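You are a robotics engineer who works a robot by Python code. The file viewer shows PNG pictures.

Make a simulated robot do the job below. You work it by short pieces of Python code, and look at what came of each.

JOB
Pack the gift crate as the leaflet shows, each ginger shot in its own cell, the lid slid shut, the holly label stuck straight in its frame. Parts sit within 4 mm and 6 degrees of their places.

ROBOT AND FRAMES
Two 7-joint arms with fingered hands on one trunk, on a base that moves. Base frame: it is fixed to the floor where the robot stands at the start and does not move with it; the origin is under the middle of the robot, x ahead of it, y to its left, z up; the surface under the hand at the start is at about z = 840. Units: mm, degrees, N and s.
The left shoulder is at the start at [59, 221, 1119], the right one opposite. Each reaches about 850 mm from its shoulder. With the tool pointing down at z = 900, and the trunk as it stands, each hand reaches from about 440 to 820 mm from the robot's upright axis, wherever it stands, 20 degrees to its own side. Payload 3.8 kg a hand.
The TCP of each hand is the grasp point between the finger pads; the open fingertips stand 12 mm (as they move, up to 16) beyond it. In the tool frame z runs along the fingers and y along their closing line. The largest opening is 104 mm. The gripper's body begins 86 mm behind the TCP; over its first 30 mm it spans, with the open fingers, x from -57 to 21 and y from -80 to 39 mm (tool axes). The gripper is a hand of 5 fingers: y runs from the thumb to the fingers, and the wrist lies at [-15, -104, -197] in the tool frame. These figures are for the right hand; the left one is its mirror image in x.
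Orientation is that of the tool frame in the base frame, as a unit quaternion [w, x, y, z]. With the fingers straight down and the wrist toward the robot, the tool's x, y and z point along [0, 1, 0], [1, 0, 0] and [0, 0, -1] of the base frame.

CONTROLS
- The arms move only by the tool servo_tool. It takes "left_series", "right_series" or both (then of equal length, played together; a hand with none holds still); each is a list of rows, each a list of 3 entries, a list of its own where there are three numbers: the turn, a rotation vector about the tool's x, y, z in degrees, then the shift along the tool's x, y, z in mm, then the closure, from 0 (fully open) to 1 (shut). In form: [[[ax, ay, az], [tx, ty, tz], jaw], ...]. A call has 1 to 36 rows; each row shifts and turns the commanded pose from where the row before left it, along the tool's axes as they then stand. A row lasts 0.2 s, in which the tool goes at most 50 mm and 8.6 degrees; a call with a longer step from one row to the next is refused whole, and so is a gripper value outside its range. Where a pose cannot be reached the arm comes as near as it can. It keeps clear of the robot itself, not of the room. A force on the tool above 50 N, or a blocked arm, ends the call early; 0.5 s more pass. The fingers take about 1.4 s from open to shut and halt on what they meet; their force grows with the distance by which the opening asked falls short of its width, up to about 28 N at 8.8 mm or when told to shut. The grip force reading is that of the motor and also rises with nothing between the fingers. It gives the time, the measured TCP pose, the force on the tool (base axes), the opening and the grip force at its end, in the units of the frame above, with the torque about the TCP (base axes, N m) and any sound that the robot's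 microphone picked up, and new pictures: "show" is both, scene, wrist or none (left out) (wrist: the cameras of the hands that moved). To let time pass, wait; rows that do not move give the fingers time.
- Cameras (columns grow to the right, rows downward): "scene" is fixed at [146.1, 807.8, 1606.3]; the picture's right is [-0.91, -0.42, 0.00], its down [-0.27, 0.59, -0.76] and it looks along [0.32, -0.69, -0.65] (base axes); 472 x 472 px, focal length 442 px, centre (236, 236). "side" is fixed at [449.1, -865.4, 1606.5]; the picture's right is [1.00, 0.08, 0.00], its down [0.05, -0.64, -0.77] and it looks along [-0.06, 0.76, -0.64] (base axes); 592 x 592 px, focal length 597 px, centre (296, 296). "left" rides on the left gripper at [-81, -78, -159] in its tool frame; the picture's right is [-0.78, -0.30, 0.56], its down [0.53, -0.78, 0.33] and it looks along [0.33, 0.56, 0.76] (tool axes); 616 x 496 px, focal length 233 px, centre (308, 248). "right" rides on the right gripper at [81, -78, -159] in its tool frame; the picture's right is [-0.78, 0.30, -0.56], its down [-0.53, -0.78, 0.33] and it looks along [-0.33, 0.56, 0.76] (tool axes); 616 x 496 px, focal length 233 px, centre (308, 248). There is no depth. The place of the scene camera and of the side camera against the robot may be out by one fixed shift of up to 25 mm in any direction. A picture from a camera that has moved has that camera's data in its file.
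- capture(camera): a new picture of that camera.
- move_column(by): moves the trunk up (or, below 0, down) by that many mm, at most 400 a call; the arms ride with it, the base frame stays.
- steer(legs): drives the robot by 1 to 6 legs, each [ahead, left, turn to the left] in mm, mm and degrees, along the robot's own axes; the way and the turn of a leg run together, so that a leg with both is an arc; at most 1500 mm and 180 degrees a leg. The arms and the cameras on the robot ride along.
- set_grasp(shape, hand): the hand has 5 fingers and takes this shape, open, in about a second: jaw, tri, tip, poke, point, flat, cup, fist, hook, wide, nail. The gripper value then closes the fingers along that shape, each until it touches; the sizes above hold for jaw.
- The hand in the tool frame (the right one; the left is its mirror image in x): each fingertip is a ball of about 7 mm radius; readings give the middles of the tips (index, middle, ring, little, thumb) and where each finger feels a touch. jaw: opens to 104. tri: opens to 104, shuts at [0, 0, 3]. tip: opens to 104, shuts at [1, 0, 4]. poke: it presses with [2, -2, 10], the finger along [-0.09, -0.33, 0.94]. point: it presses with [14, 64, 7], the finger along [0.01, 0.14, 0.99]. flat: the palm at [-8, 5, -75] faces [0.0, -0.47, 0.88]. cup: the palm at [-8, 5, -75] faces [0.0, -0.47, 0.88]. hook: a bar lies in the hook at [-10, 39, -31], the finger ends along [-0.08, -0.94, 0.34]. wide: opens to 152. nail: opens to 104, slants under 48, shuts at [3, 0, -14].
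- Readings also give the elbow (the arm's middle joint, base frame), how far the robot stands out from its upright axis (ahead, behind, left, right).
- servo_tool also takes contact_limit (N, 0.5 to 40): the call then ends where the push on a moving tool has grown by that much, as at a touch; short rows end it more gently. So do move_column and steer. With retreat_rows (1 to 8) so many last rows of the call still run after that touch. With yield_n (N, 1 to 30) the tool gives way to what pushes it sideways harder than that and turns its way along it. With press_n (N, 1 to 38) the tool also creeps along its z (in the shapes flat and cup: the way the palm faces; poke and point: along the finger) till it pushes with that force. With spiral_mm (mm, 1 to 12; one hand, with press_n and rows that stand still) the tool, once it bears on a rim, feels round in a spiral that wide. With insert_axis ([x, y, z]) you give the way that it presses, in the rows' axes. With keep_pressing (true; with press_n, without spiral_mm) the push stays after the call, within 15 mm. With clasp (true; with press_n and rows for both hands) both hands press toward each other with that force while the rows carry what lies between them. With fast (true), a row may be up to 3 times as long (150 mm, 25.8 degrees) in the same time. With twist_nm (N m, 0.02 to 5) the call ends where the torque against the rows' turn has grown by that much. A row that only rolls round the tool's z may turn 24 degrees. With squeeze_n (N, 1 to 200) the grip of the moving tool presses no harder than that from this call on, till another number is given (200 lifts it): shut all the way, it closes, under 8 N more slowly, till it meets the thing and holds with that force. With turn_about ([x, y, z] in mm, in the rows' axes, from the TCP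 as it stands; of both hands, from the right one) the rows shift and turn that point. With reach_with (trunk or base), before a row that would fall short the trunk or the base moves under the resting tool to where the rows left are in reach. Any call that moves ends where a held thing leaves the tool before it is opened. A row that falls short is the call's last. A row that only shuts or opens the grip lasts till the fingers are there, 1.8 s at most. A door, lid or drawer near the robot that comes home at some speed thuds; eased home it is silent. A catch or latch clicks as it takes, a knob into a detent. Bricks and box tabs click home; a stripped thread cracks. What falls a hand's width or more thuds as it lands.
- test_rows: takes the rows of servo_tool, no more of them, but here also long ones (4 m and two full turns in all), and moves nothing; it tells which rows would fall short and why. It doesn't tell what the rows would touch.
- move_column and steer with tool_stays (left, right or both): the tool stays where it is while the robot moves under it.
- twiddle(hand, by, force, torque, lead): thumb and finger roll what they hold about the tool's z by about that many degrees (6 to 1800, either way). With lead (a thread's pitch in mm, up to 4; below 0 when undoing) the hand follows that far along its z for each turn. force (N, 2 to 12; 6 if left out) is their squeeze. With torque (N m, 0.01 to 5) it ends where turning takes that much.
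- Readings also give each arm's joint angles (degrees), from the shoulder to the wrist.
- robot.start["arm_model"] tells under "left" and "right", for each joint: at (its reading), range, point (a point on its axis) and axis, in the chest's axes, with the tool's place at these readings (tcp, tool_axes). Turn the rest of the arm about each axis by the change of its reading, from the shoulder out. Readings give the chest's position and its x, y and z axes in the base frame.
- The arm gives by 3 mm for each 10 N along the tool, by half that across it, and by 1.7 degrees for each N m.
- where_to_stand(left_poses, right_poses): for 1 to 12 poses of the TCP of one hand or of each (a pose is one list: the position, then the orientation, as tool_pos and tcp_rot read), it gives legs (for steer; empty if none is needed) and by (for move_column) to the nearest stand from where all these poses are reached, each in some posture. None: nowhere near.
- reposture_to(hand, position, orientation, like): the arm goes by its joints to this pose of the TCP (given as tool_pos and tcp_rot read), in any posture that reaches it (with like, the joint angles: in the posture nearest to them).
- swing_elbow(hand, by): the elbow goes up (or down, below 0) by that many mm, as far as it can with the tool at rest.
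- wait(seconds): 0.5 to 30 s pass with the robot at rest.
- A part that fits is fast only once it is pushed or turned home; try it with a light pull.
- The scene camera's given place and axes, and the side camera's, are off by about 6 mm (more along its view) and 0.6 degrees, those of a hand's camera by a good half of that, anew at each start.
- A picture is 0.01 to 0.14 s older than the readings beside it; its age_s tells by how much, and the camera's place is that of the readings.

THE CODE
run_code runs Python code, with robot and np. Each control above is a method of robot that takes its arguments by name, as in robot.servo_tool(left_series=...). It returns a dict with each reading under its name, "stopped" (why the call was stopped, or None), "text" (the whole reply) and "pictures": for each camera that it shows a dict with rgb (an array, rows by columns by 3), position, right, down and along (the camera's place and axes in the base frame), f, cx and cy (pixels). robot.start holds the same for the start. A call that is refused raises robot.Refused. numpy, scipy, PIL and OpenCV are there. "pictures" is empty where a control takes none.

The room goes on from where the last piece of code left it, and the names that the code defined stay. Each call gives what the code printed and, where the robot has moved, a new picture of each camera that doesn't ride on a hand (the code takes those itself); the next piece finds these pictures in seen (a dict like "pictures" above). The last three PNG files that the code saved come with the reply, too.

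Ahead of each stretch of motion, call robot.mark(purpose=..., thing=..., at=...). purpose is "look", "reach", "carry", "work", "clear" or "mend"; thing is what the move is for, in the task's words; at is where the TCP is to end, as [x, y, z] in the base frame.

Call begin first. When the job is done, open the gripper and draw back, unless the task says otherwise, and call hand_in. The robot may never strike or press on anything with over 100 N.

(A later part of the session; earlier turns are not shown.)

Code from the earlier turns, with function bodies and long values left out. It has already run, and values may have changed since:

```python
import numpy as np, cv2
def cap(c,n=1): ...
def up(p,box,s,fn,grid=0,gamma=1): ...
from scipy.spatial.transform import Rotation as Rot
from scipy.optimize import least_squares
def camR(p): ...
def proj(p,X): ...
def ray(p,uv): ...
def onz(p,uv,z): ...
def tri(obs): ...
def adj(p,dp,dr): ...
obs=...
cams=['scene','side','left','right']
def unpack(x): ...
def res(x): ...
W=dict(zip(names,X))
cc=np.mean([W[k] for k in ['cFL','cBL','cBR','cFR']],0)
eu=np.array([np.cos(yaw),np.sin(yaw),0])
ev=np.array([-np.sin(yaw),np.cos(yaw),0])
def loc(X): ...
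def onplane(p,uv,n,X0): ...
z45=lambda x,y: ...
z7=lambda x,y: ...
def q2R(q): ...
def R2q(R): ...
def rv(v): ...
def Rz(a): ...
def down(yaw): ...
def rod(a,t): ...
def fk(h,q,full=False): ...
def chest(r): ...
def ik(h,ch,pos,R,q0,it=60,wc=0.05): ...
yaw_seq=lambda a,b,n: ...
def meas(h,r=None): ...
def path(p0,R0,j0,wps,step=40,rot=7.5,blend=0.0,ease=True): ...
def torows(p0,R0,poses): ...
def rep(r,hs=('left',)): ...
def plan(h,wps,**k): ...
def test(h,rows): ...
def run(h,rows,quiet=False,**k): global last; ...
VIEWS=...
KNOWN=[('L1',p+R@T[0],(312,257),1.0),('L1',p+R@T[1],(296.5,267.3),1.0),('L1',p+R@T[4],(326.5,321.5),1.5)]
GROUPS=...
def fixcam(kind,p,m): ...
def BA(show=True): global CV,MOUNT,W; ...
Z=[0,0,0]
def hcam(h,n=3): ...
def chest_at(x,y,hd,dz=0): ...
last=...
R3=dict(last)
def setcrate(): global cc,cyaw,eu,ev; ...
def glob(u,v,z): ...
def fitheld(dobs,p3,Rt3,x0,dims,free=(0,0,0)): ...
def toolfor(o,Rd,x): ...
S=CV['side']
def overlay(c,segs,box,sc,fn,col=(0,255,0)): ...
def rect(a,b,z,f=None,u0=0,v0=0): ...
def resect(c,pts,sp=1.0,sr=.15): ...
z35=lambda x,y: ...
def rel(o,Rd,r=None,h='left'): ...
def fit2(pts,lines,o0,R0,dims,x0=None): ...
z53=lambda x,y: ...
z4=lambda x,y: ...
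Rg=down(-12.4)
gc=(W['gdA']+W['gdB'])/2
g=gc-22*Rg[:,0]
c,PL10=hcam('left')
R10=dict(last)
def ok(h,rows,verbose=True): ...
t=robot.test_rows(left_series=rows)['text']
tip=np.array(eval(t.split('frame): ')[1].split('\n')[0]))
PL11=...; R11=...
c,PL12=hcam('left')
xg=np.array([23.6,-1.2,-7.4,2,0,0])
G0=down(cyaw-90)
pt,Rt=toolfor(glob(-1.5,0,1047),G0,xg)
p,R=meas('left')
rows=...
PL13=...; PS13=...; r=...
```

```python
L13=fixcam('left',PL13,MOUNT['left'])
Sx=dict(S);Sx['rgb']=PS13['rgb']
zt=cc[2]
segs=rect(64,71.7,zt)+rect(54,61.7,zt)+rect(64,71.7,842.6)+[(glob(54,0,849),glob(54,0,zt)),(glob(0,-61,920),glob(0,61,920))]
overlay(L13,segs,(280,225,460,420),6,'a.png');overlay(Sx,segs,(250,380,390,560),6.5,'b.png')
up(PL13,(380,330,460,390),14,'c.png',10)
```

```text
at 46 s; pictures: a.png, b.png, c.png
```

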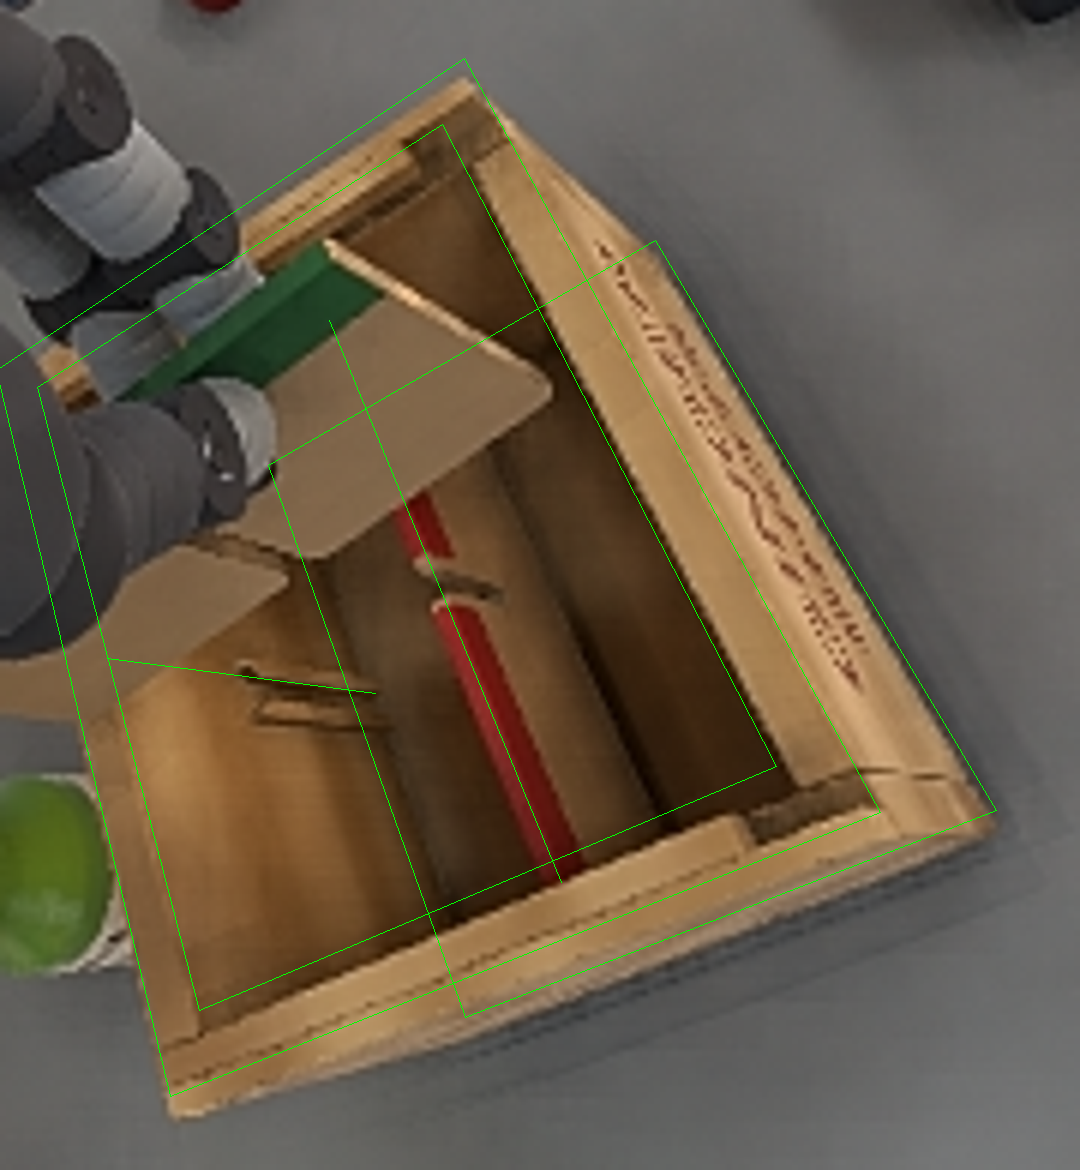

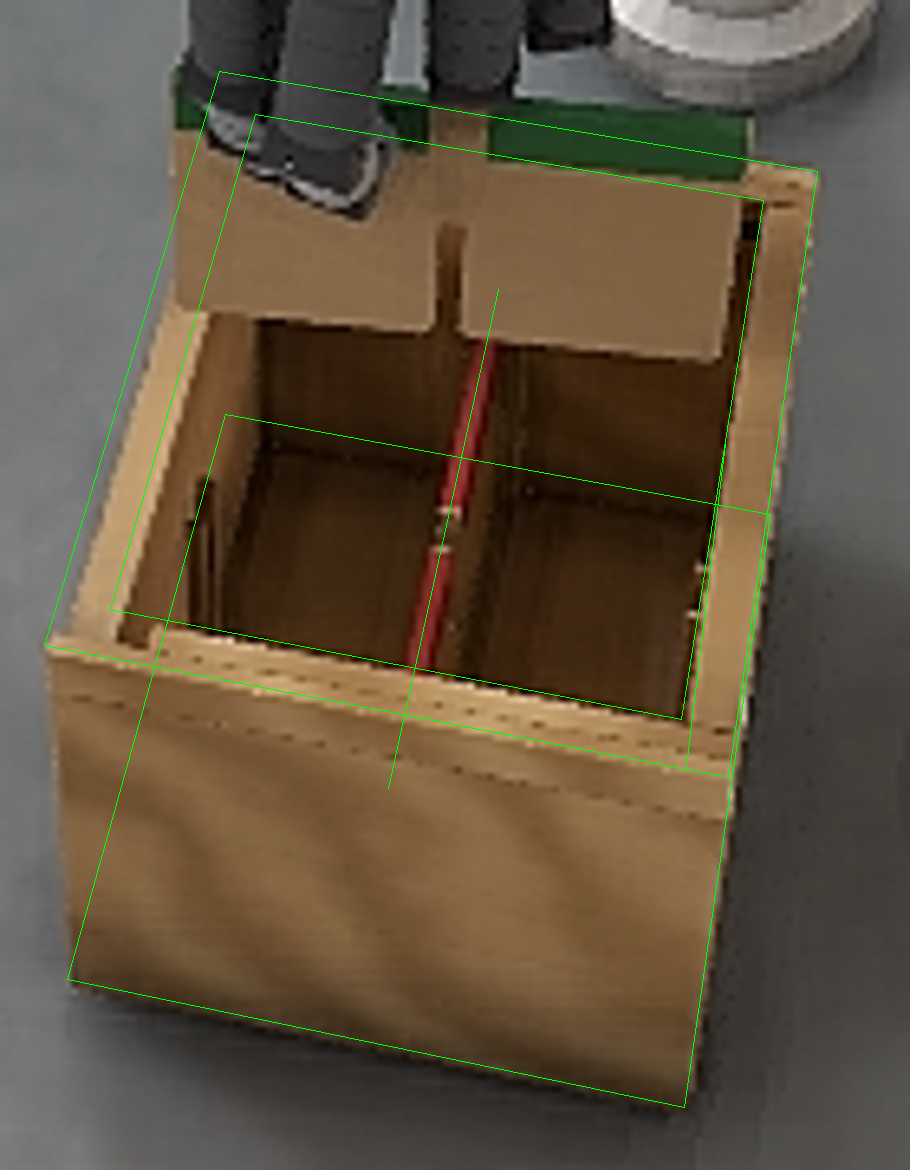

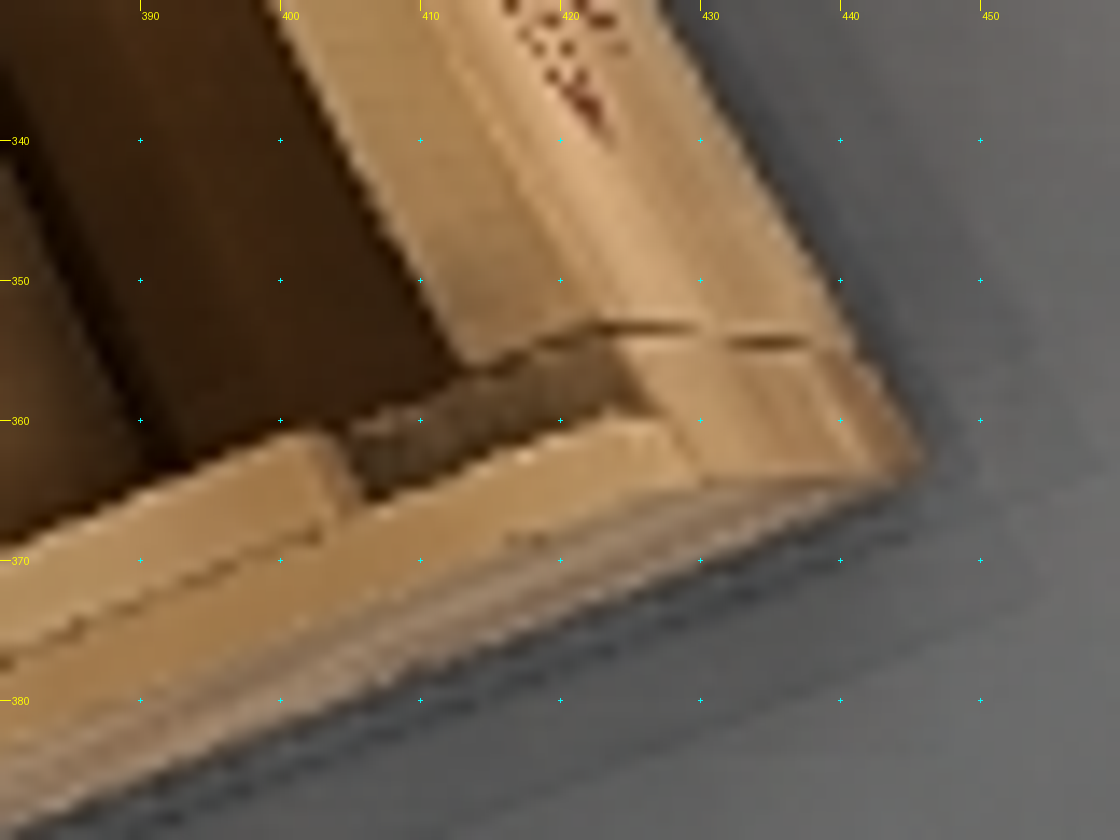

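```python
VIEWS['L13']=('left',PL13);VIEWS['L11']=('left',PL11);VIEWS['L10']=('left',PL10)
for n,uv in dict(cFR=(357.7,237.7),cFL=(430.2,364.3),cBL=(308.5,411.5),lipLi=(401.7,360.3),lipRi=(349.8,252.3),green=(265.5,371.5)).items(): obs[n]['L13']=uv
for n,uv in dict(gdB=(360.6,278.5),sBR=(385.7,264.3)).items(): obs[n]['L11']=uv
for n,uv in dict(hole=(405.8,211.7),lB=(321.3,339.6),lA=(260.7,353.7),fB=(313,364),knob=(283.2,355.3),cBL=(516,61.5)).items(): obs[n]['L10']=uv
p,R=meas('left',R11);T=R11['left_fingertips']
KNOWN+=[('L11',p+R@T[0],(313,262),1.0),('L11',p+R@T[1],(297.5,271.7),1.0),('L11',p+R@T[4],(323.5,314.5),1.0)]
p,R=meas('left',R10);T=R10['left_fingertips']
KNOWN+=[('L10',p+R@T[0],(313.7,264),1.0),('L10',p+R@T[1],(298.3,273.5),1.0),('L10',p+R@T[4],(322.5,311.3),1.0)]
BA(False);setcrate()
for c_ in cams: print(c_,MOUNT[c_].round(2).tolist())
for v in CV:
    if v[0]=='L':
        n_=fixcam('left',VIEWS[v][1],MOUNT['left']);print(v,CV[v]['position']-n_['position'],np.degrees(Rot.from_matrix(camR(n_).T@camR(CV[v])).as_rotvec()).round(2).tolist())
for n in GROUPS[1]+GROUPS[-1]: print(n,loc(W[n]),{c:(proj(CV[c],W[n])-uv).round(1).tolist() for c,uv in obs[n].items()})
for v,Xk,uv,sg in KNOWN: print(v,proj(CV[v],Xk)-uv,end=' ')
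S=CV['side'];Sc=CV['scene'];L13=CV['L13'];G0=down(cyaw-90);D0=down(cyaw)
z75=lambda x,y:(250+x/7.5,360+y/7.5)
GD=(106,4,70)
xc=fit2([(L13,(-1,1,0),(333.8,264.6)),(L13,(1,-1,0),(244.5,339)),(S,(1,-1,0),z75(869,279)),(S,(-1,-1,0),z75(199,229)),(S,(1,1,1),z75(829,569))],
[(L13,(-1,1,0),(1,1,0),(300,290.3)),(L13,(-1,-1,1),(1,-1,1),(368,294)),(L13,(-1,-1,1),(1,-1,1),(335,316.3)),(L13,(-1,-1,1),(1,-1,1),(305,338)),(L13,(-1,-1,0),(-1,-1,1),(360,281.3)),(L13,(1,-1,0),(1,-1,1),(285,344.6)),
(S,(-1,1,1),(1,1,1),z75(240,509)),(S,(-1,1,1),(1,1,1),z75(480,533)),(S,(-1,1,0),(-1,1,1),z75(199,480))],glob(0,0,1047),G0,GD)
o=glob(0,0,1047)+G0@xc[:3];Rd=G0@rv(xc[3:])
for k in [(-1,0,1),(1,0,1),(-1,0,0),(1,0,0)]: print(k,loc(o+Rd@(np.array(k)*[53,2,70])))
print(rel(o,Rd))
print('red slot',loc(tri([(L13,(353,322.5)),(S,(318.6,461.2))])),'back slot',loc(tri([(L13,(321.5,341)),(S,(357.3,470.8))])))
```

```text
[ 454.  -396.4  961.7] -7.255904925202475 128.78344261692115 142.9865727918899
scene [9.45, -11.88, -13.24, -0.02, 0.05, -0.13]
side [14.19, -0.78, -11.21, 0.18, -0.22, -0.32]
left [0.27, 1.75, 0.04, -0.12, -0.06, 0.41]
right [0.43, -0.42, 5.85, 0.29, 0.08, -0.05]
L1 [ 0.  -0.  -0.6] [-0.02, 0.01, 0.05]
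L3 [0.1 0.1 0.1] [-0.01, 0.0, -0.03]
L2 [-0. -0.  0.] [0.0, -0.01, 0.02]
L4 [-0.1  0.4  0.5] [-0.05, -0.06, -0.01]
L13 [-0.3 -0.6  0.1] [0.12, 0.0, -0.03]
L11 [-0.2  0.2  0.1] [-0.02, -0.01, 0.01]
L10 [-0.3 -0.1 -0.3] [0.01, 0.02, 0.07]
cFL [-64.3  71.6 961.5] {'side': [0.3, -0.6], 'right': [-0.1, 0.6], 'scene': [0.5, -0.0], 'L3': [0.8, 0.6], 'L13': [-1.4, 0.4]}
cBL [ 64.2  71.4 961.7] {'side': [0.4, 0.5], 'right': [0.1, 0.2], 'scene': [-0.6, -0.1], 'L13': [0.3, 0.2], 'L10': [0.2, 0.2]}
cBR [ 64.6 -71.4 961.7] {'side': [0.0, 0.2], 'right': [-0.4, -0.3], 'scene': [-0.7, -0.1], 'L3': [-0.1, 0.3], 'L4': [0.5, -0.1]}
cFR [-64.5 -71.5 961.7] {'side': [-0.6, 1.8], 'right': [-0.5, 0.1], 'scene': [0.2, 0.1], 'L3': [-0.1, -1.3], 'L4': [-0.5, -0.1], 'L13': [1.0, -0.2]}
cBRi [ 53.9 -61.8 961.5] {'L3': [-0.4, -0.3], 'side': [-0.1, -0.1], 'right': [0.2, -0.2], 'L4': [0.5, 0.2]}
lipRi [-46.1 -62.2 961.5] {'L3': [0.4, 0.8], 'side': [0.2, -0.4], 'right': [-0.0, -0.6], 'L4': [-0.0, -0.0], 'L13': [-0.9, -0.4]}
lipLi [-45.8  60.8 961.4] {'L3': [-1.0, -1.1], 'side': [-0.2, -0.1], 'right': [1.1, 0.0], 'L4': [-0.9, 0.4], 'L13': [0.2, -0.7]}
cFRb [-63.  -72.2 841.1] {'L3': [0.1, 0.8], 'side': [0.7, -0.3], 'right': [0.0, -0.0], 'L4': [0.3, -0.3]}
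cFLb [-64.7  69.1 841.1] {'L3': [-0.0, -0.1], 'scene': [0.2, 0.2]}
L1 [ 0.2 -0. ] L1 [ 1.2 -0.9] L1 [0.  0.7] L11 [ 0.2 -0.8] L11 [-0.   0.1] L11 [-0.6  4. ] L10 [ 1.1 -0.4] L10 [ 0.3 -0.1] L10 [-0.9  1.2] pose [-1.2 -1.1 -1.6  1.9 -0.8 -6. ] res [ 0.4 -1.2 -0.3  0.5 -0.5  1.   0.3 -0.6 -0.1 -0.2  0.1 -0.4  0.5  0.1 -0.5  0.3 -0.2 -0.1  0.4]
(-1, 0, 1) [-55.   -2.2 979.3]
(1, 0, 1) [ 50.4   8.9 978. ]
(-1, 0, 0) [ -53.9   -4.5 1049.3]
(1, 0, 0) [  51.5    6.7 1047.9]
[24.1 -1.9 -7.6  3.9 -0.7 -6.1]
red slot [ -0.2  -0.1 917.7] back slot [ 52.6   0.4 912.1]
at 46 s; pictures: none, as the robot has not moved
```

```python
xg=rel(o,Rd)
p1,Rt=toolfor(glob(-2.5,0,1039),G0,xg);p2,_=toolfor(glob(-2.2,0,1024),G0,xg)
robot.mark(purpose='work',thing='green divider',at=(p2-[0,0,106]).tolist())
rows=plan('left',[(p1,Rt,1),(p2,Rt,1)],step=5,rot=2.2,ease=False)
r=run('left',rows,contact_limit=4);print(p2,r['left_touch'],r['left_fingertips'])
c,PL14=hcam('left');R14=dict(last);PS14=cap('side',4)
up(PL14,(230,210,460,410),5.3,'a.png',10);up(PS14,(250,360,390,510),7.5,'b.png',10)
```

```text
t 47.5 stopped None {}
left [ 428.4 -394.3 1016.2] yaw -103.1 z [  0.2  -6.9 -99.8] F [0.0, -0.3, 0.5] M [0.02, -0.04, -0.03] w 0.2 g 17.9 q [ 82.  27. -70.  84.  91. -64. -23.] el [394.0, 32.5, 1145.2]
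[ 427.9 -392.9 1016.2] [[-8.3, 1.8, 2.5], [7.3, 0.2, 4.6], None, None, [0.4, -2.8, 3.5]] [[-7.7, 5.6, 3.6], [7.1, 3.7, 3.7], [25.2, -3.5, -65.7], [36.4, -5.8, -71.1], [-0.9, -8.6, 3.2]]
at 48 s; pictures: scene, side, a.png, b.png
```

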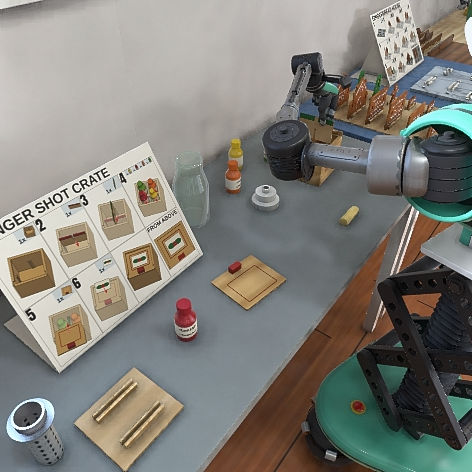

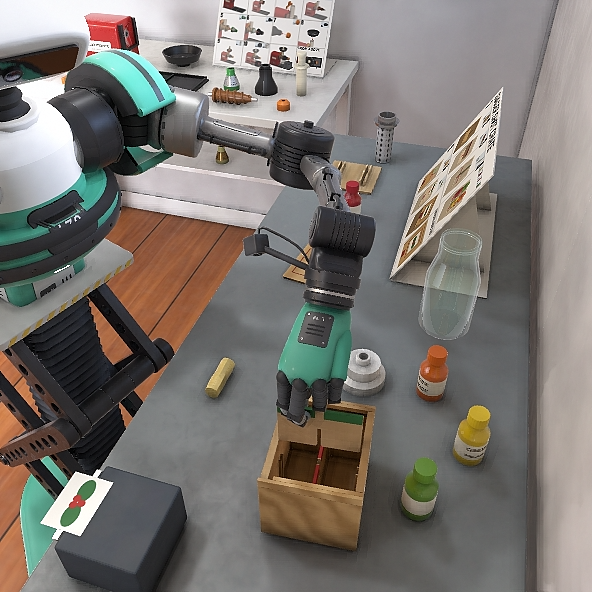

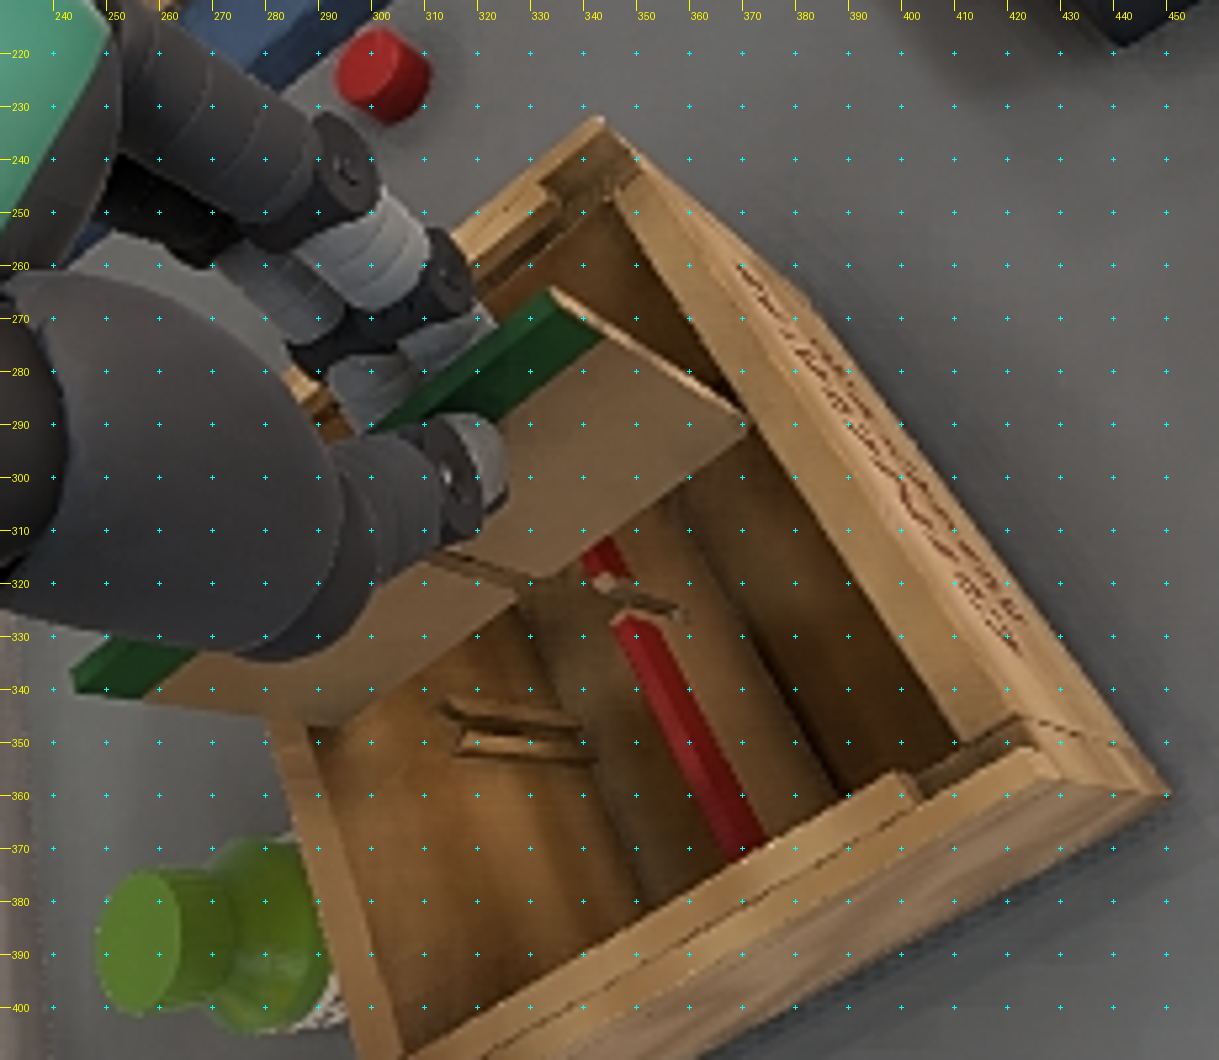

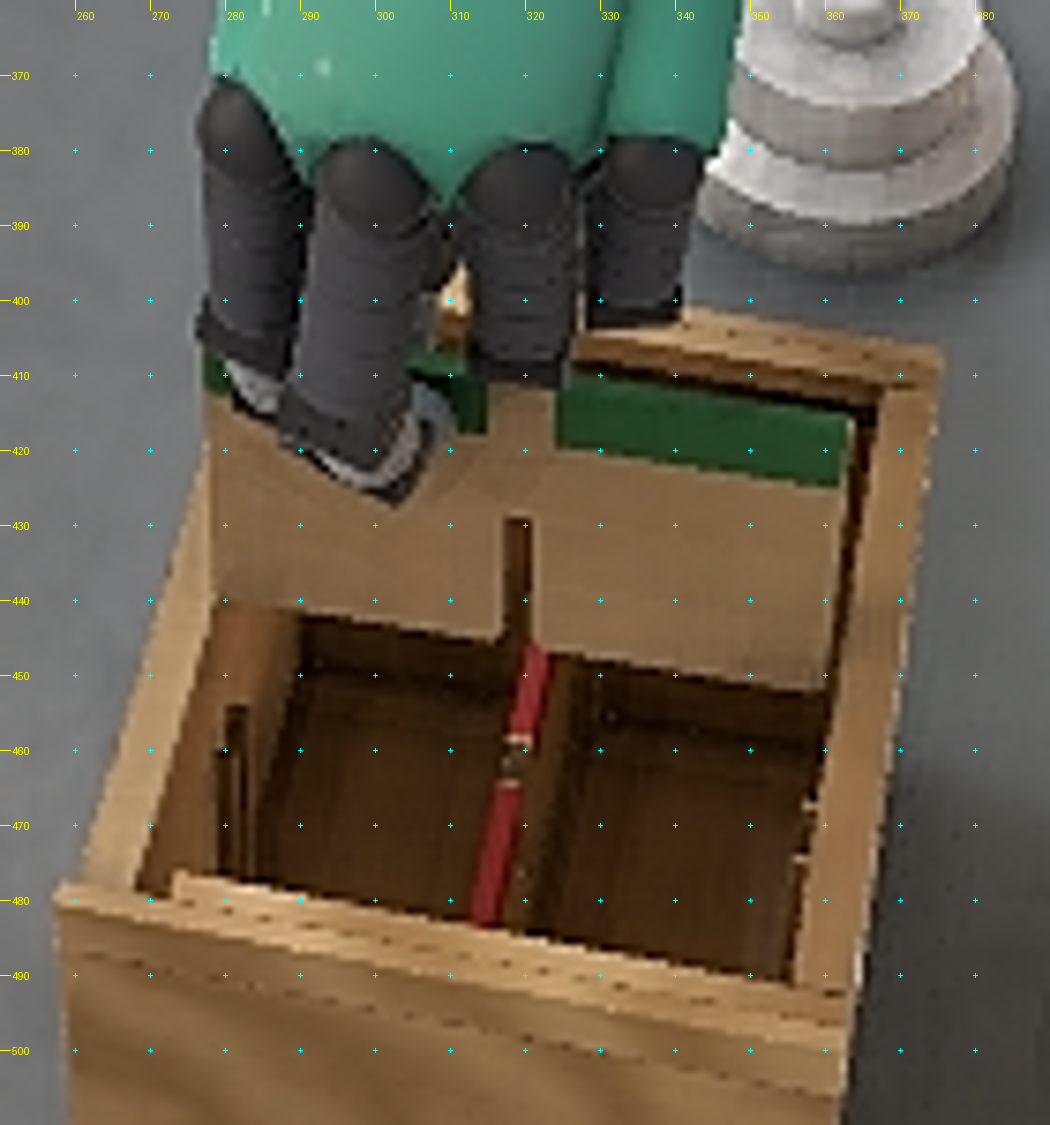

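```python
z53=lambda x,y:(230+x/5.3,210+y/5.3)
L14=fixcam('left',PL14,MOUNT['left'])
L14=resect(L14,[(glob(-64.4,-71.5,961.7),z53(601,114)),(glob(-64.4,71.5,961.7),z53(1058,782)),(glob(-64.4,71.5,841.3),z53(1171,795)),(glob(-46,61.5,961.7),z53(897,768)),(glob(-46,-61.8,961.7),z53(553,198)),(glob(54,61.6,961.7),z53(403,1054)),(W['green'],z53(138,942))])
xc=fit2([(L14,(-1,1,0),z53(551,285)),(L14,(1,-1,0),z53(74,691)),(S,(1,-1,0),z75(853,420)),(S,(1,1,1),z75(823,695))],
[(L14,(-1,1,0),(1,1,0),z53(372,424)),(L14,(-1,-1,1),(1,-1,1),z53(730,443)),(L14,(-1,-1,1),(1,-1,1),z53(560,567)),(L14,(-1,-1,1),(1,-1,1),z53(360,708)),(L14,(-1,-1,0),(-1,-1,1),z53(700,390)),(L14,(1,-1,0),(1,-1,1),z53(250,713)),
(S,(-1,1,1),(1,1,1),z75(310,614)),(S,(-1,1,1),(1,1,1),z75(490,641)),(S,(-1,1,0),(-1,1,1),z75(203,380)),(S,(0,1,.5),(0,1,1),z75(518,580))],glob(0,0,1024),G0,GD)
o=glob(0,0,1024)+G0@xc[:3];Rd=G0@rv(xc[3:])
for k in [(-1,0,1),(1,0,1),(-1,0,0),(1,0,0)]: print(k,loc(o+Rd@(np.array(k)*[53,2,70])))
print(rel(o,Rd))
print('red slot',loc(tri([(L14,z53(615,600)),(S,(318.6,461.2))])),'back slot',loc(tri([(L14,z53(451,727)),(S,(357.3,470.8))])))
```

```text
resect [-0.88, -2.47, -0.24, 0.05, 0.09, -0.17] [-0.1 -0.1 -1.6 -1.5  1.   0.1 -0.1  0.1  0.1  0.1  0.8  0.4 -0.1 -0.2]
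pose [-1.3  0.9  0.9  0.6  0.6 -0.8] res [-0.2 -0.3 -0.1 -0.1 -0.3 -0.2 -0.1  0.2  0.3  0.1 -0.2  0.2 -0.5 -0.   0.1 -0.2  0.1 -0.2]
(-1, 0, 1) [-53.6  -0.8 952.6]
(1, 0, 1) [ 52.4   0.6 953.7]
(-1, 0, 0) [ -54.3   -1.6 1022.6]
(1, 0, 0) [  51.7   -0.1 1023.6]
[24.3 -2.3 -6.7  4.5 -0.3 -6.6]
red slot [ -0.3  -0.2 917.6] back slot [ 52.2   0.3 911.7]
at 48 s; pictures: none, as the robot has not moved
```

```python
xg=rel(o,G0@rv([.3,.2,-.6]))
p1,Rt=toolfor(glob(-0.6,-0.3,1021),G0,xg);p2=p1-[0,0,1021-911]
rows=plan('left',[(p1,Rt,1),(p2,Rt,1)],step=5,rot=2.2,ease=False)
r=run('left',rows,contact_limit=6);print(p2,r['left_touch'],r['left_fingertips'])
c,PL15=hcam('left');R15=dict(last);PS15=cap('side',4)
up(PL15,(200,160,480,440),4.2,'a.png',10,gamma=.7);up(PS15,(250,360,390,510),7.5,'b.png',10,gamma=.7)
```

```text
t 52.8 stopped stopped in row 23 (left hand): the force on the tool changed by as much as was asked; the commanded pose now lies on the row's line, as far along as the tool got {}
left [ 428.6 -392.6  911.6] yaw -103.8 z [ -0.2  -8.  -99.7] F [1.0, -0.6, 0.0] M [0.02, -0.02, 0.02] w 0.3 g 17.9 q [ 72.  27. -73.  81.  87. -55. -30.] el [381.0, 39.3, 1097.4]
[ 429.2 -393.6  904.2] [[-10.0, 2.3, 2.5], [8.1, -0.4, 3.4], None, None, [1.3, -1.9, 3.3]] [[-9.4, 5.8, 4.3], [8.7, 3.9, 4.4], [25.2, -3.5, -65.7], [36.4, -5.8, -71.1], [0.2, -7.9, 1.8]]
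at 53 s; pictures: scene, side, a.png, b.png
```

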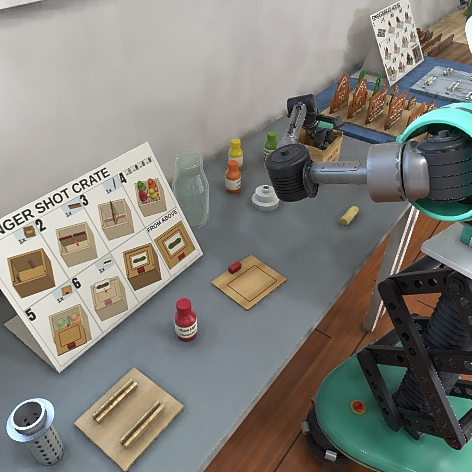

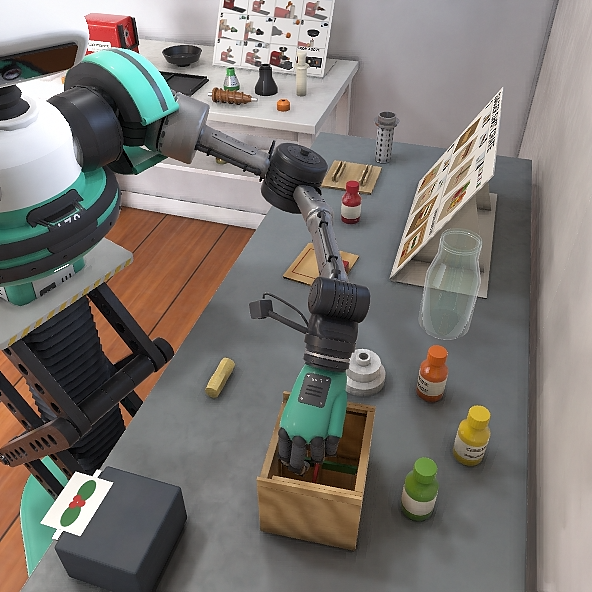

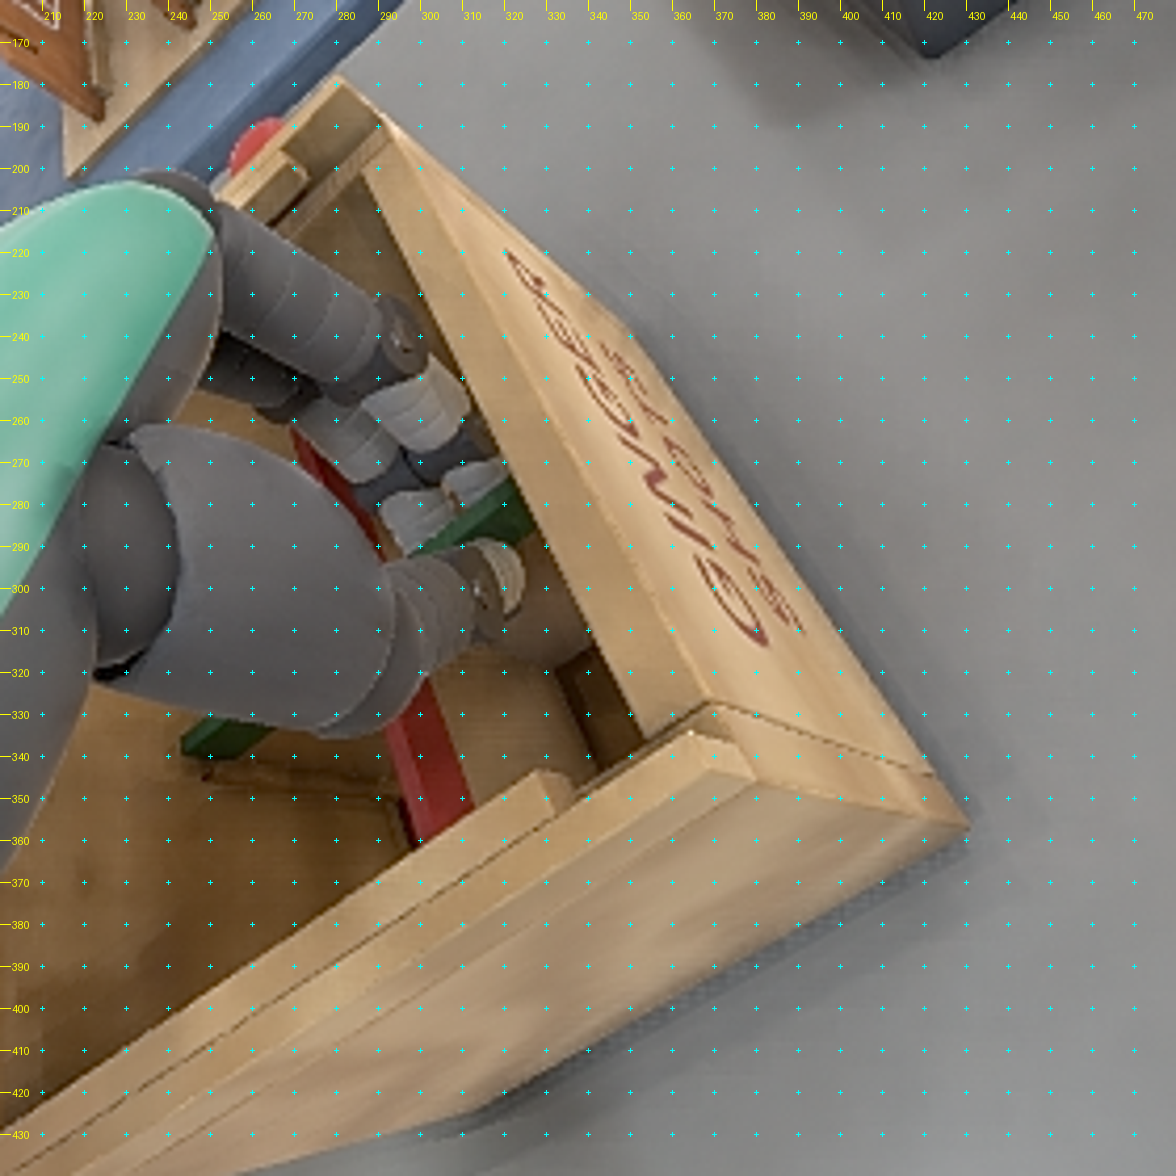

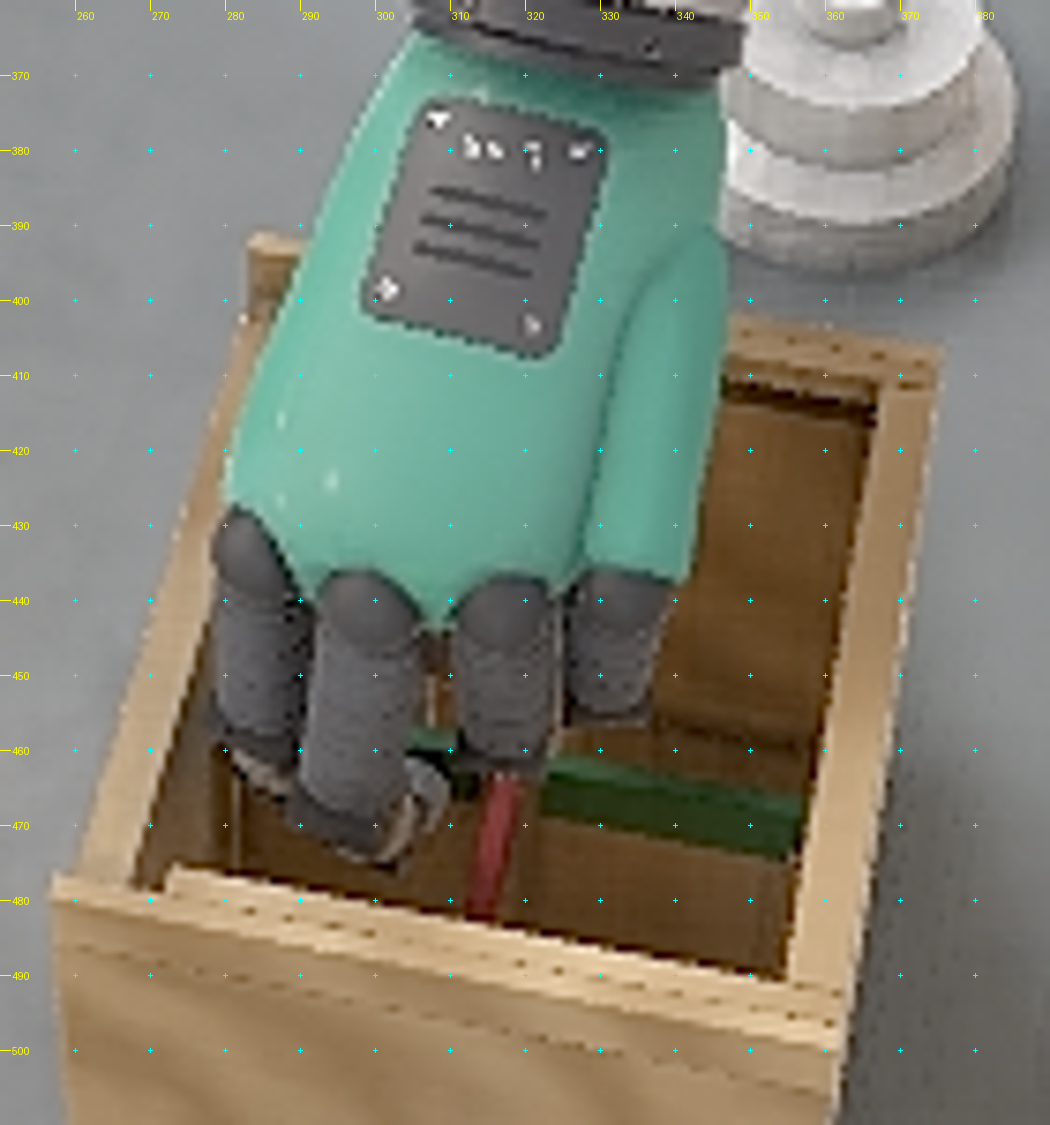

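```python
p,R=meas('left')
robot.mark(purpose='clear',thing='green divider',at=(p+[0,0,85]).tolist())
rows=[[Z,Z,.85]]+torows(p,R,path(p,R,.85,[(p+[0,0,85],R,.8)],step=30))
r=run('left',rows)
c,PL16=hcam('left');R16=dict(last);PS16=cap('side',4)
up(PL16,(230,190,470,430),5,'a.png',10,gamma=.7);up(PS16,(250,360,390,560),6,'b.png',10,gamma=.7)
def tl(X,r_): p,R=meas('left',r_);return R.T@(X-p)
for nm,a,b in [('thumb IP',(314,302),(280,386.5)),('idx PIP',(294.5,242.5),(315,388)),('idx DIP',(313.5,263),(305.5,400))]:
    print(nm,tl(tri([(CV['L3'],a),(S,b)]),R3))
p3,Rt3=meas('left',R3)
print('thumb outer (x=0)',[tl(onplane(S,uv,Rt3[:,0],p3+Rt3[:,0]*x),R3) for uv,x in [((288,400),0),((275,387),0),((268,371),0),((262,364),0),((260,350),0)]])
up(PL10,(230,195,345,360),7.5,'c.png',10)
```

```text
t 55.0 stopped None {}
left [ 429.1 -393.8  994.3] yaw -103.9 z [ -0.4  -8.  -99.7] F [0.9, -0.1, 0.7] M [0.0, -0.02, -0.01] w 20.6 g 0.1 q [ 78.  27. -69.  84.  89. -63. -25.] el [392.6, 36.7, 1129.6]
thumb IP [ -9.1 -19.3 -19.8]
idx PIP [-17.1  22.1 -35.4]
idx DIP [-16.3  11.9 -12.8]
thumb outer (x=0) [array([ -0. , -12.6,  13. ]), array([ -0. , -28. ,  -6.3]), array([ -0. , -35.6, -31.7]), array([  0. , -42.2, -41.7]), array([  0. , -43.7, -63.8])]
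at 55 s; pictures: scene, side, a.png, b.png, c.png
```

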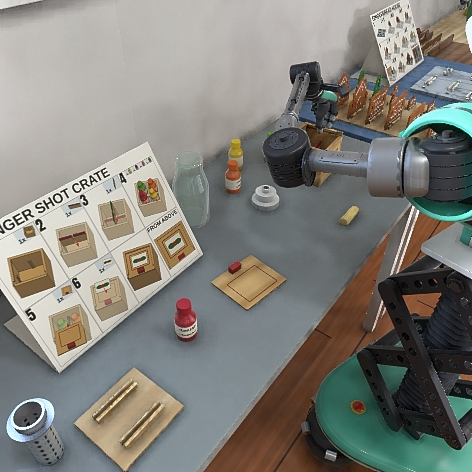

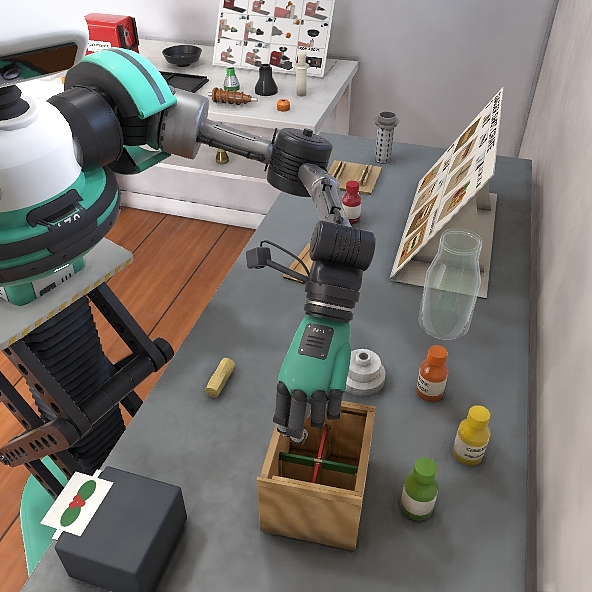

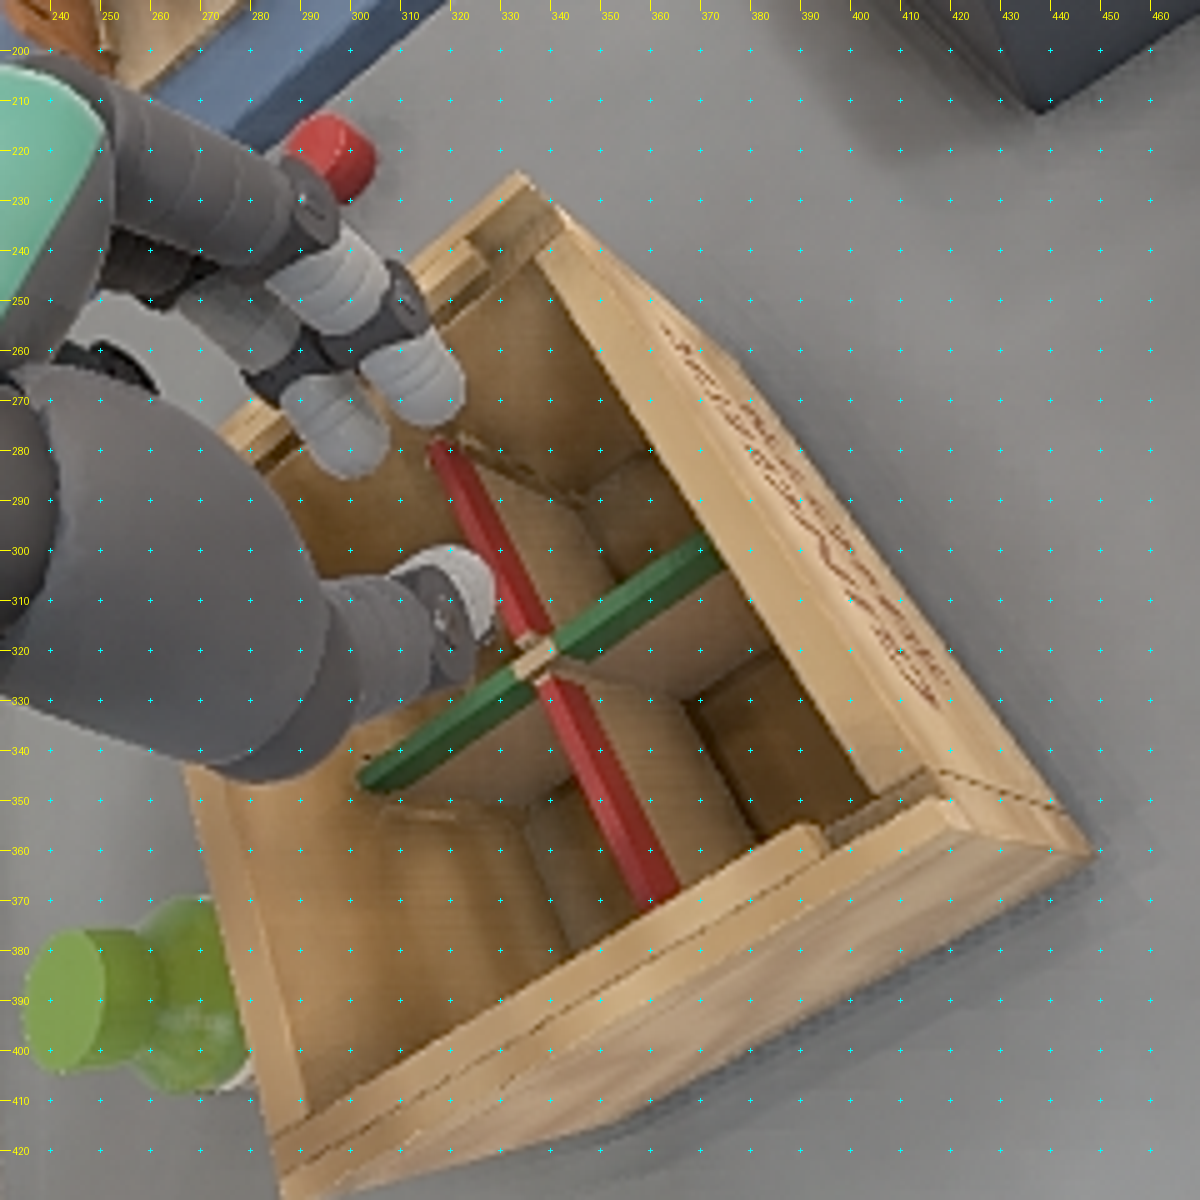

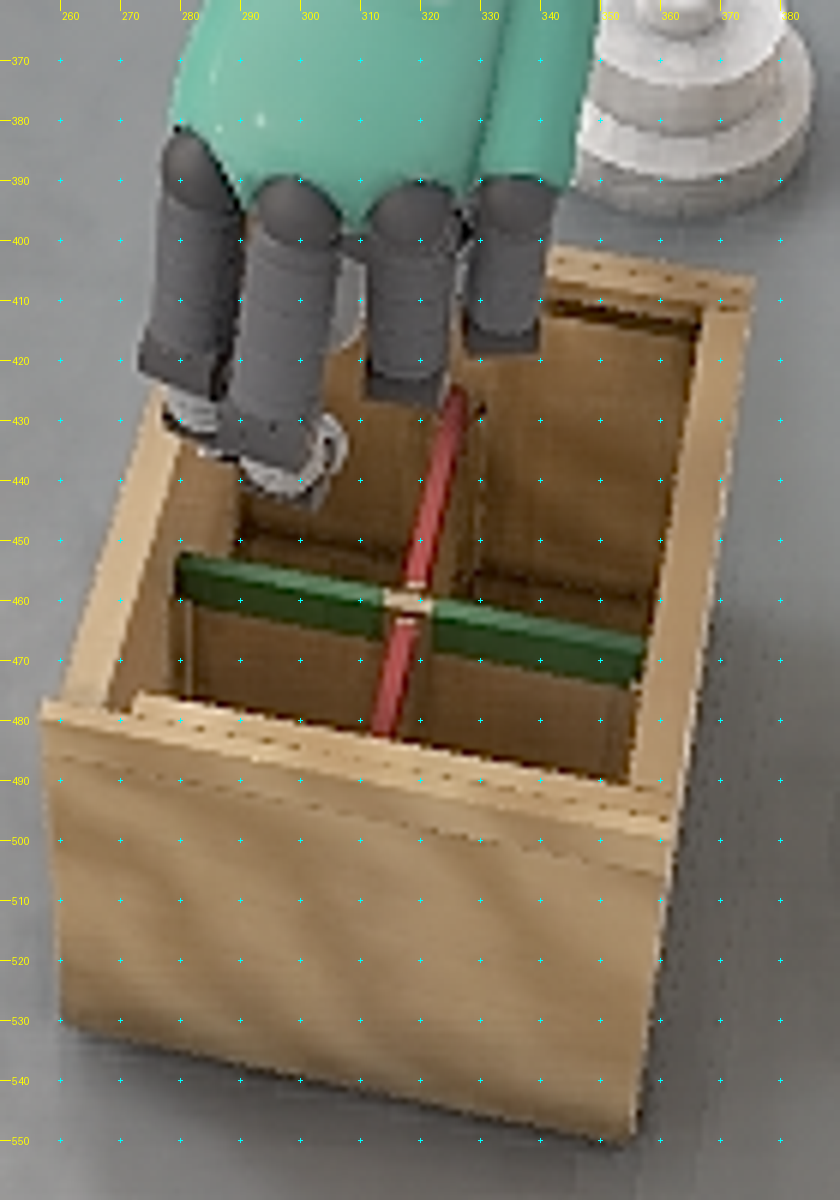

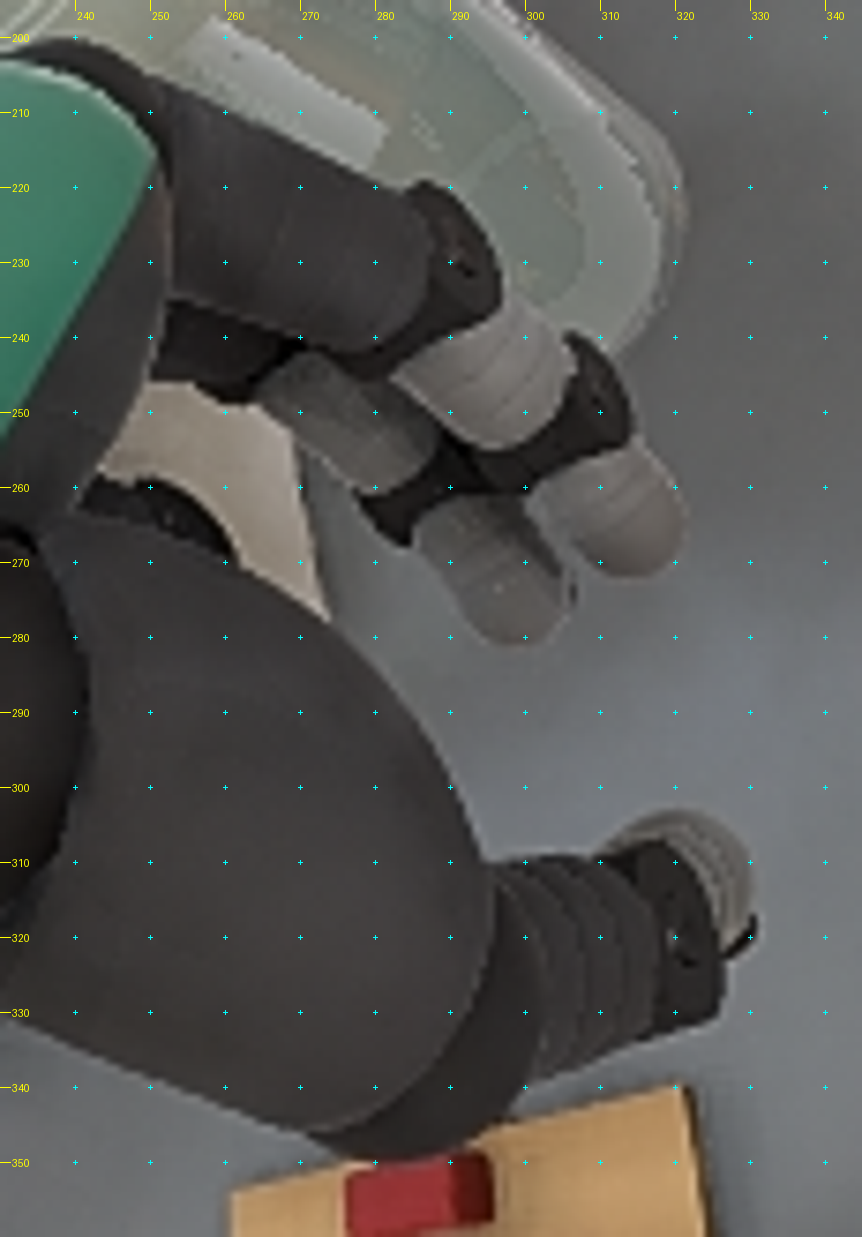

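```python
z5=lambda x,y:(230+x/5,190+y/5);z6=lambda x,y:(250+x/6,360+y/6)
L16=fixcam('left',PL16,MOUNT['left'])
CP=dict(FR=(-64.4,-71.5,961.7),FL=(-64.4,71.5,961.7),BL=(64.4,71.5,961.7),BR=(64.4,-71.5,961.7),FLb=(-64.4,71.5,841.3),FRb=(-64.4,-71.5,841.3),BRb=(64.4,-71.5,841.3),lipL=(-46,61.5,961.7),lipR=(-46,-61.8,961.7),BLi=(54,61.6,961.7),BRi=(54,-61.6,961.7),mid=(0,0,917.7))
def fitcrate(ob,apply=True):
    global cc,eu,ev,cyaw
    def f(x): 
        return np.concatenate([proj(c,np.array([cc[0]+x[0],cc[1]+x[1],0])+Rz(cyaw+x[2])@np.array(CP[n]))-uv for c,n,uv in ob])
    s=least_squares(f,np.zeros(3),loss='soft_l1',f_scale=.7);print('crate shift',s.x.round(2).tolist(),s.fun)
    if apply: cc=cc+[s.x[0],s.x[1],0];cyaw+=s.x[2];eu=Rz(cyaw)[:,0];ev=Rz(cyaw)[:,1]
    return s.x
oS=[(S,'BL',z6(755,277)),(S,'BR',z6(673,838)),(S,'BRi',z6(628,784)),(S,'lipR',z6(132,692)),(S,'BRb',z6(634,1147)),(S,'FRb',z6(61,1025)),(S,'mid',z6(408,599))]
oL=[(L16,'FR',z5(523,170)),(L16,'FL',z5(972,829)),(L16,'FLb',z5(1095,853)),(L16,'lipL',z5(808,821)),(L16,'BLi',z5(310,1117)),(L16,'mid',z5(534,660))]
fitcrate(oS,False);fitcrate(oL,False);fitcrate(oS+oL);print(cc,cyaw)
for n in ['red','orange','yellow','green']: print(n,W[n])
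def width(c,X,a,b): return np.linalg.norm(np.array(a)-b)*((X-c['position'])@camR(c)[:,2])/c['f']
X=W['green'];print('cap',width(S,X,z45(828,613),z45(934,619)),'body',width(S,X-[0,0,50],z45(780,715),z45(937,735)))
print('cap bottom',onplane(S,z45(875,691),np.array([0.1,1,0]),X+[-1.5,-14.5,0]),'bottle bottom',onplane(S,z45(845,859),np.array([0.1,1,0]),X+[-2,-22,0]))
L10=CV['L10'];p10,Rt10=meas('left',R10)
for nm,uv,x in [('PIP',(291.3,229.5),-17),('DIP',(309.7,247.7),-16.3),('tIP',(320.5,321.5),-9)]: print(nm,tl(onplane(L10,uv,Rt10[:,0],p10+Rt10[:,0]*x),R10))
print(R10['left_fingertips'])
```

```text
crate shift [-0.41, -0.05, 0.11] [-0.3  0.4 -0.  -0.  -0.2 -0.   0.9  0.  -0.2 -0.9 -0.2 -0.2  0.4  1.3]
crate shift [0.87, 3.25, -0.34] [ 0.2  0.1 -2.3 -0.5  1.8  0.7 -0.6  0.1  0.7 -0.   0.7  0.1]
crate shift [0.67, 2.41, -0.7] [ 1.1 -0.3 -0.  -1.3 -0.  -1.4  1.5 -2.3 -0.2 -2.2  0.3 -2.6  1.3 -0.2  0.4 -0.4 -3.2 -0.9  1.1  0.4 -1.4 -0.4  0.  -1.5  0.4 -0.7]
[ 454.7 -394.   961.7] -7.952417017989859
red [487.7 322.9 935.3]
orange [ 626.6 -193.5  935.1]
yellow [ 673.2 -310.7  935.3]
green [ 591.4 -404.5  935.1]
cap 30.354476203753663 body 47.138168821707076
cap bottom [ 591.4 -419.2  919.2] bottle bottom [ 592.5 -426.8  841.7]
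PIP [-17.   35.  -32.4]
DIP [-16.3  26.7 -10.3]
tIP [ -9.  -35.4 -22. ]
[[-9.0, 20.1, 4.3], [8.9, 20.5, 3.6], [25.0, -6.8, -55.0], [36.2, -8.6, -62.4], [0.3, -21.5, 2.9]]
at 55 s; pictures: none, as the robot has not moved
```

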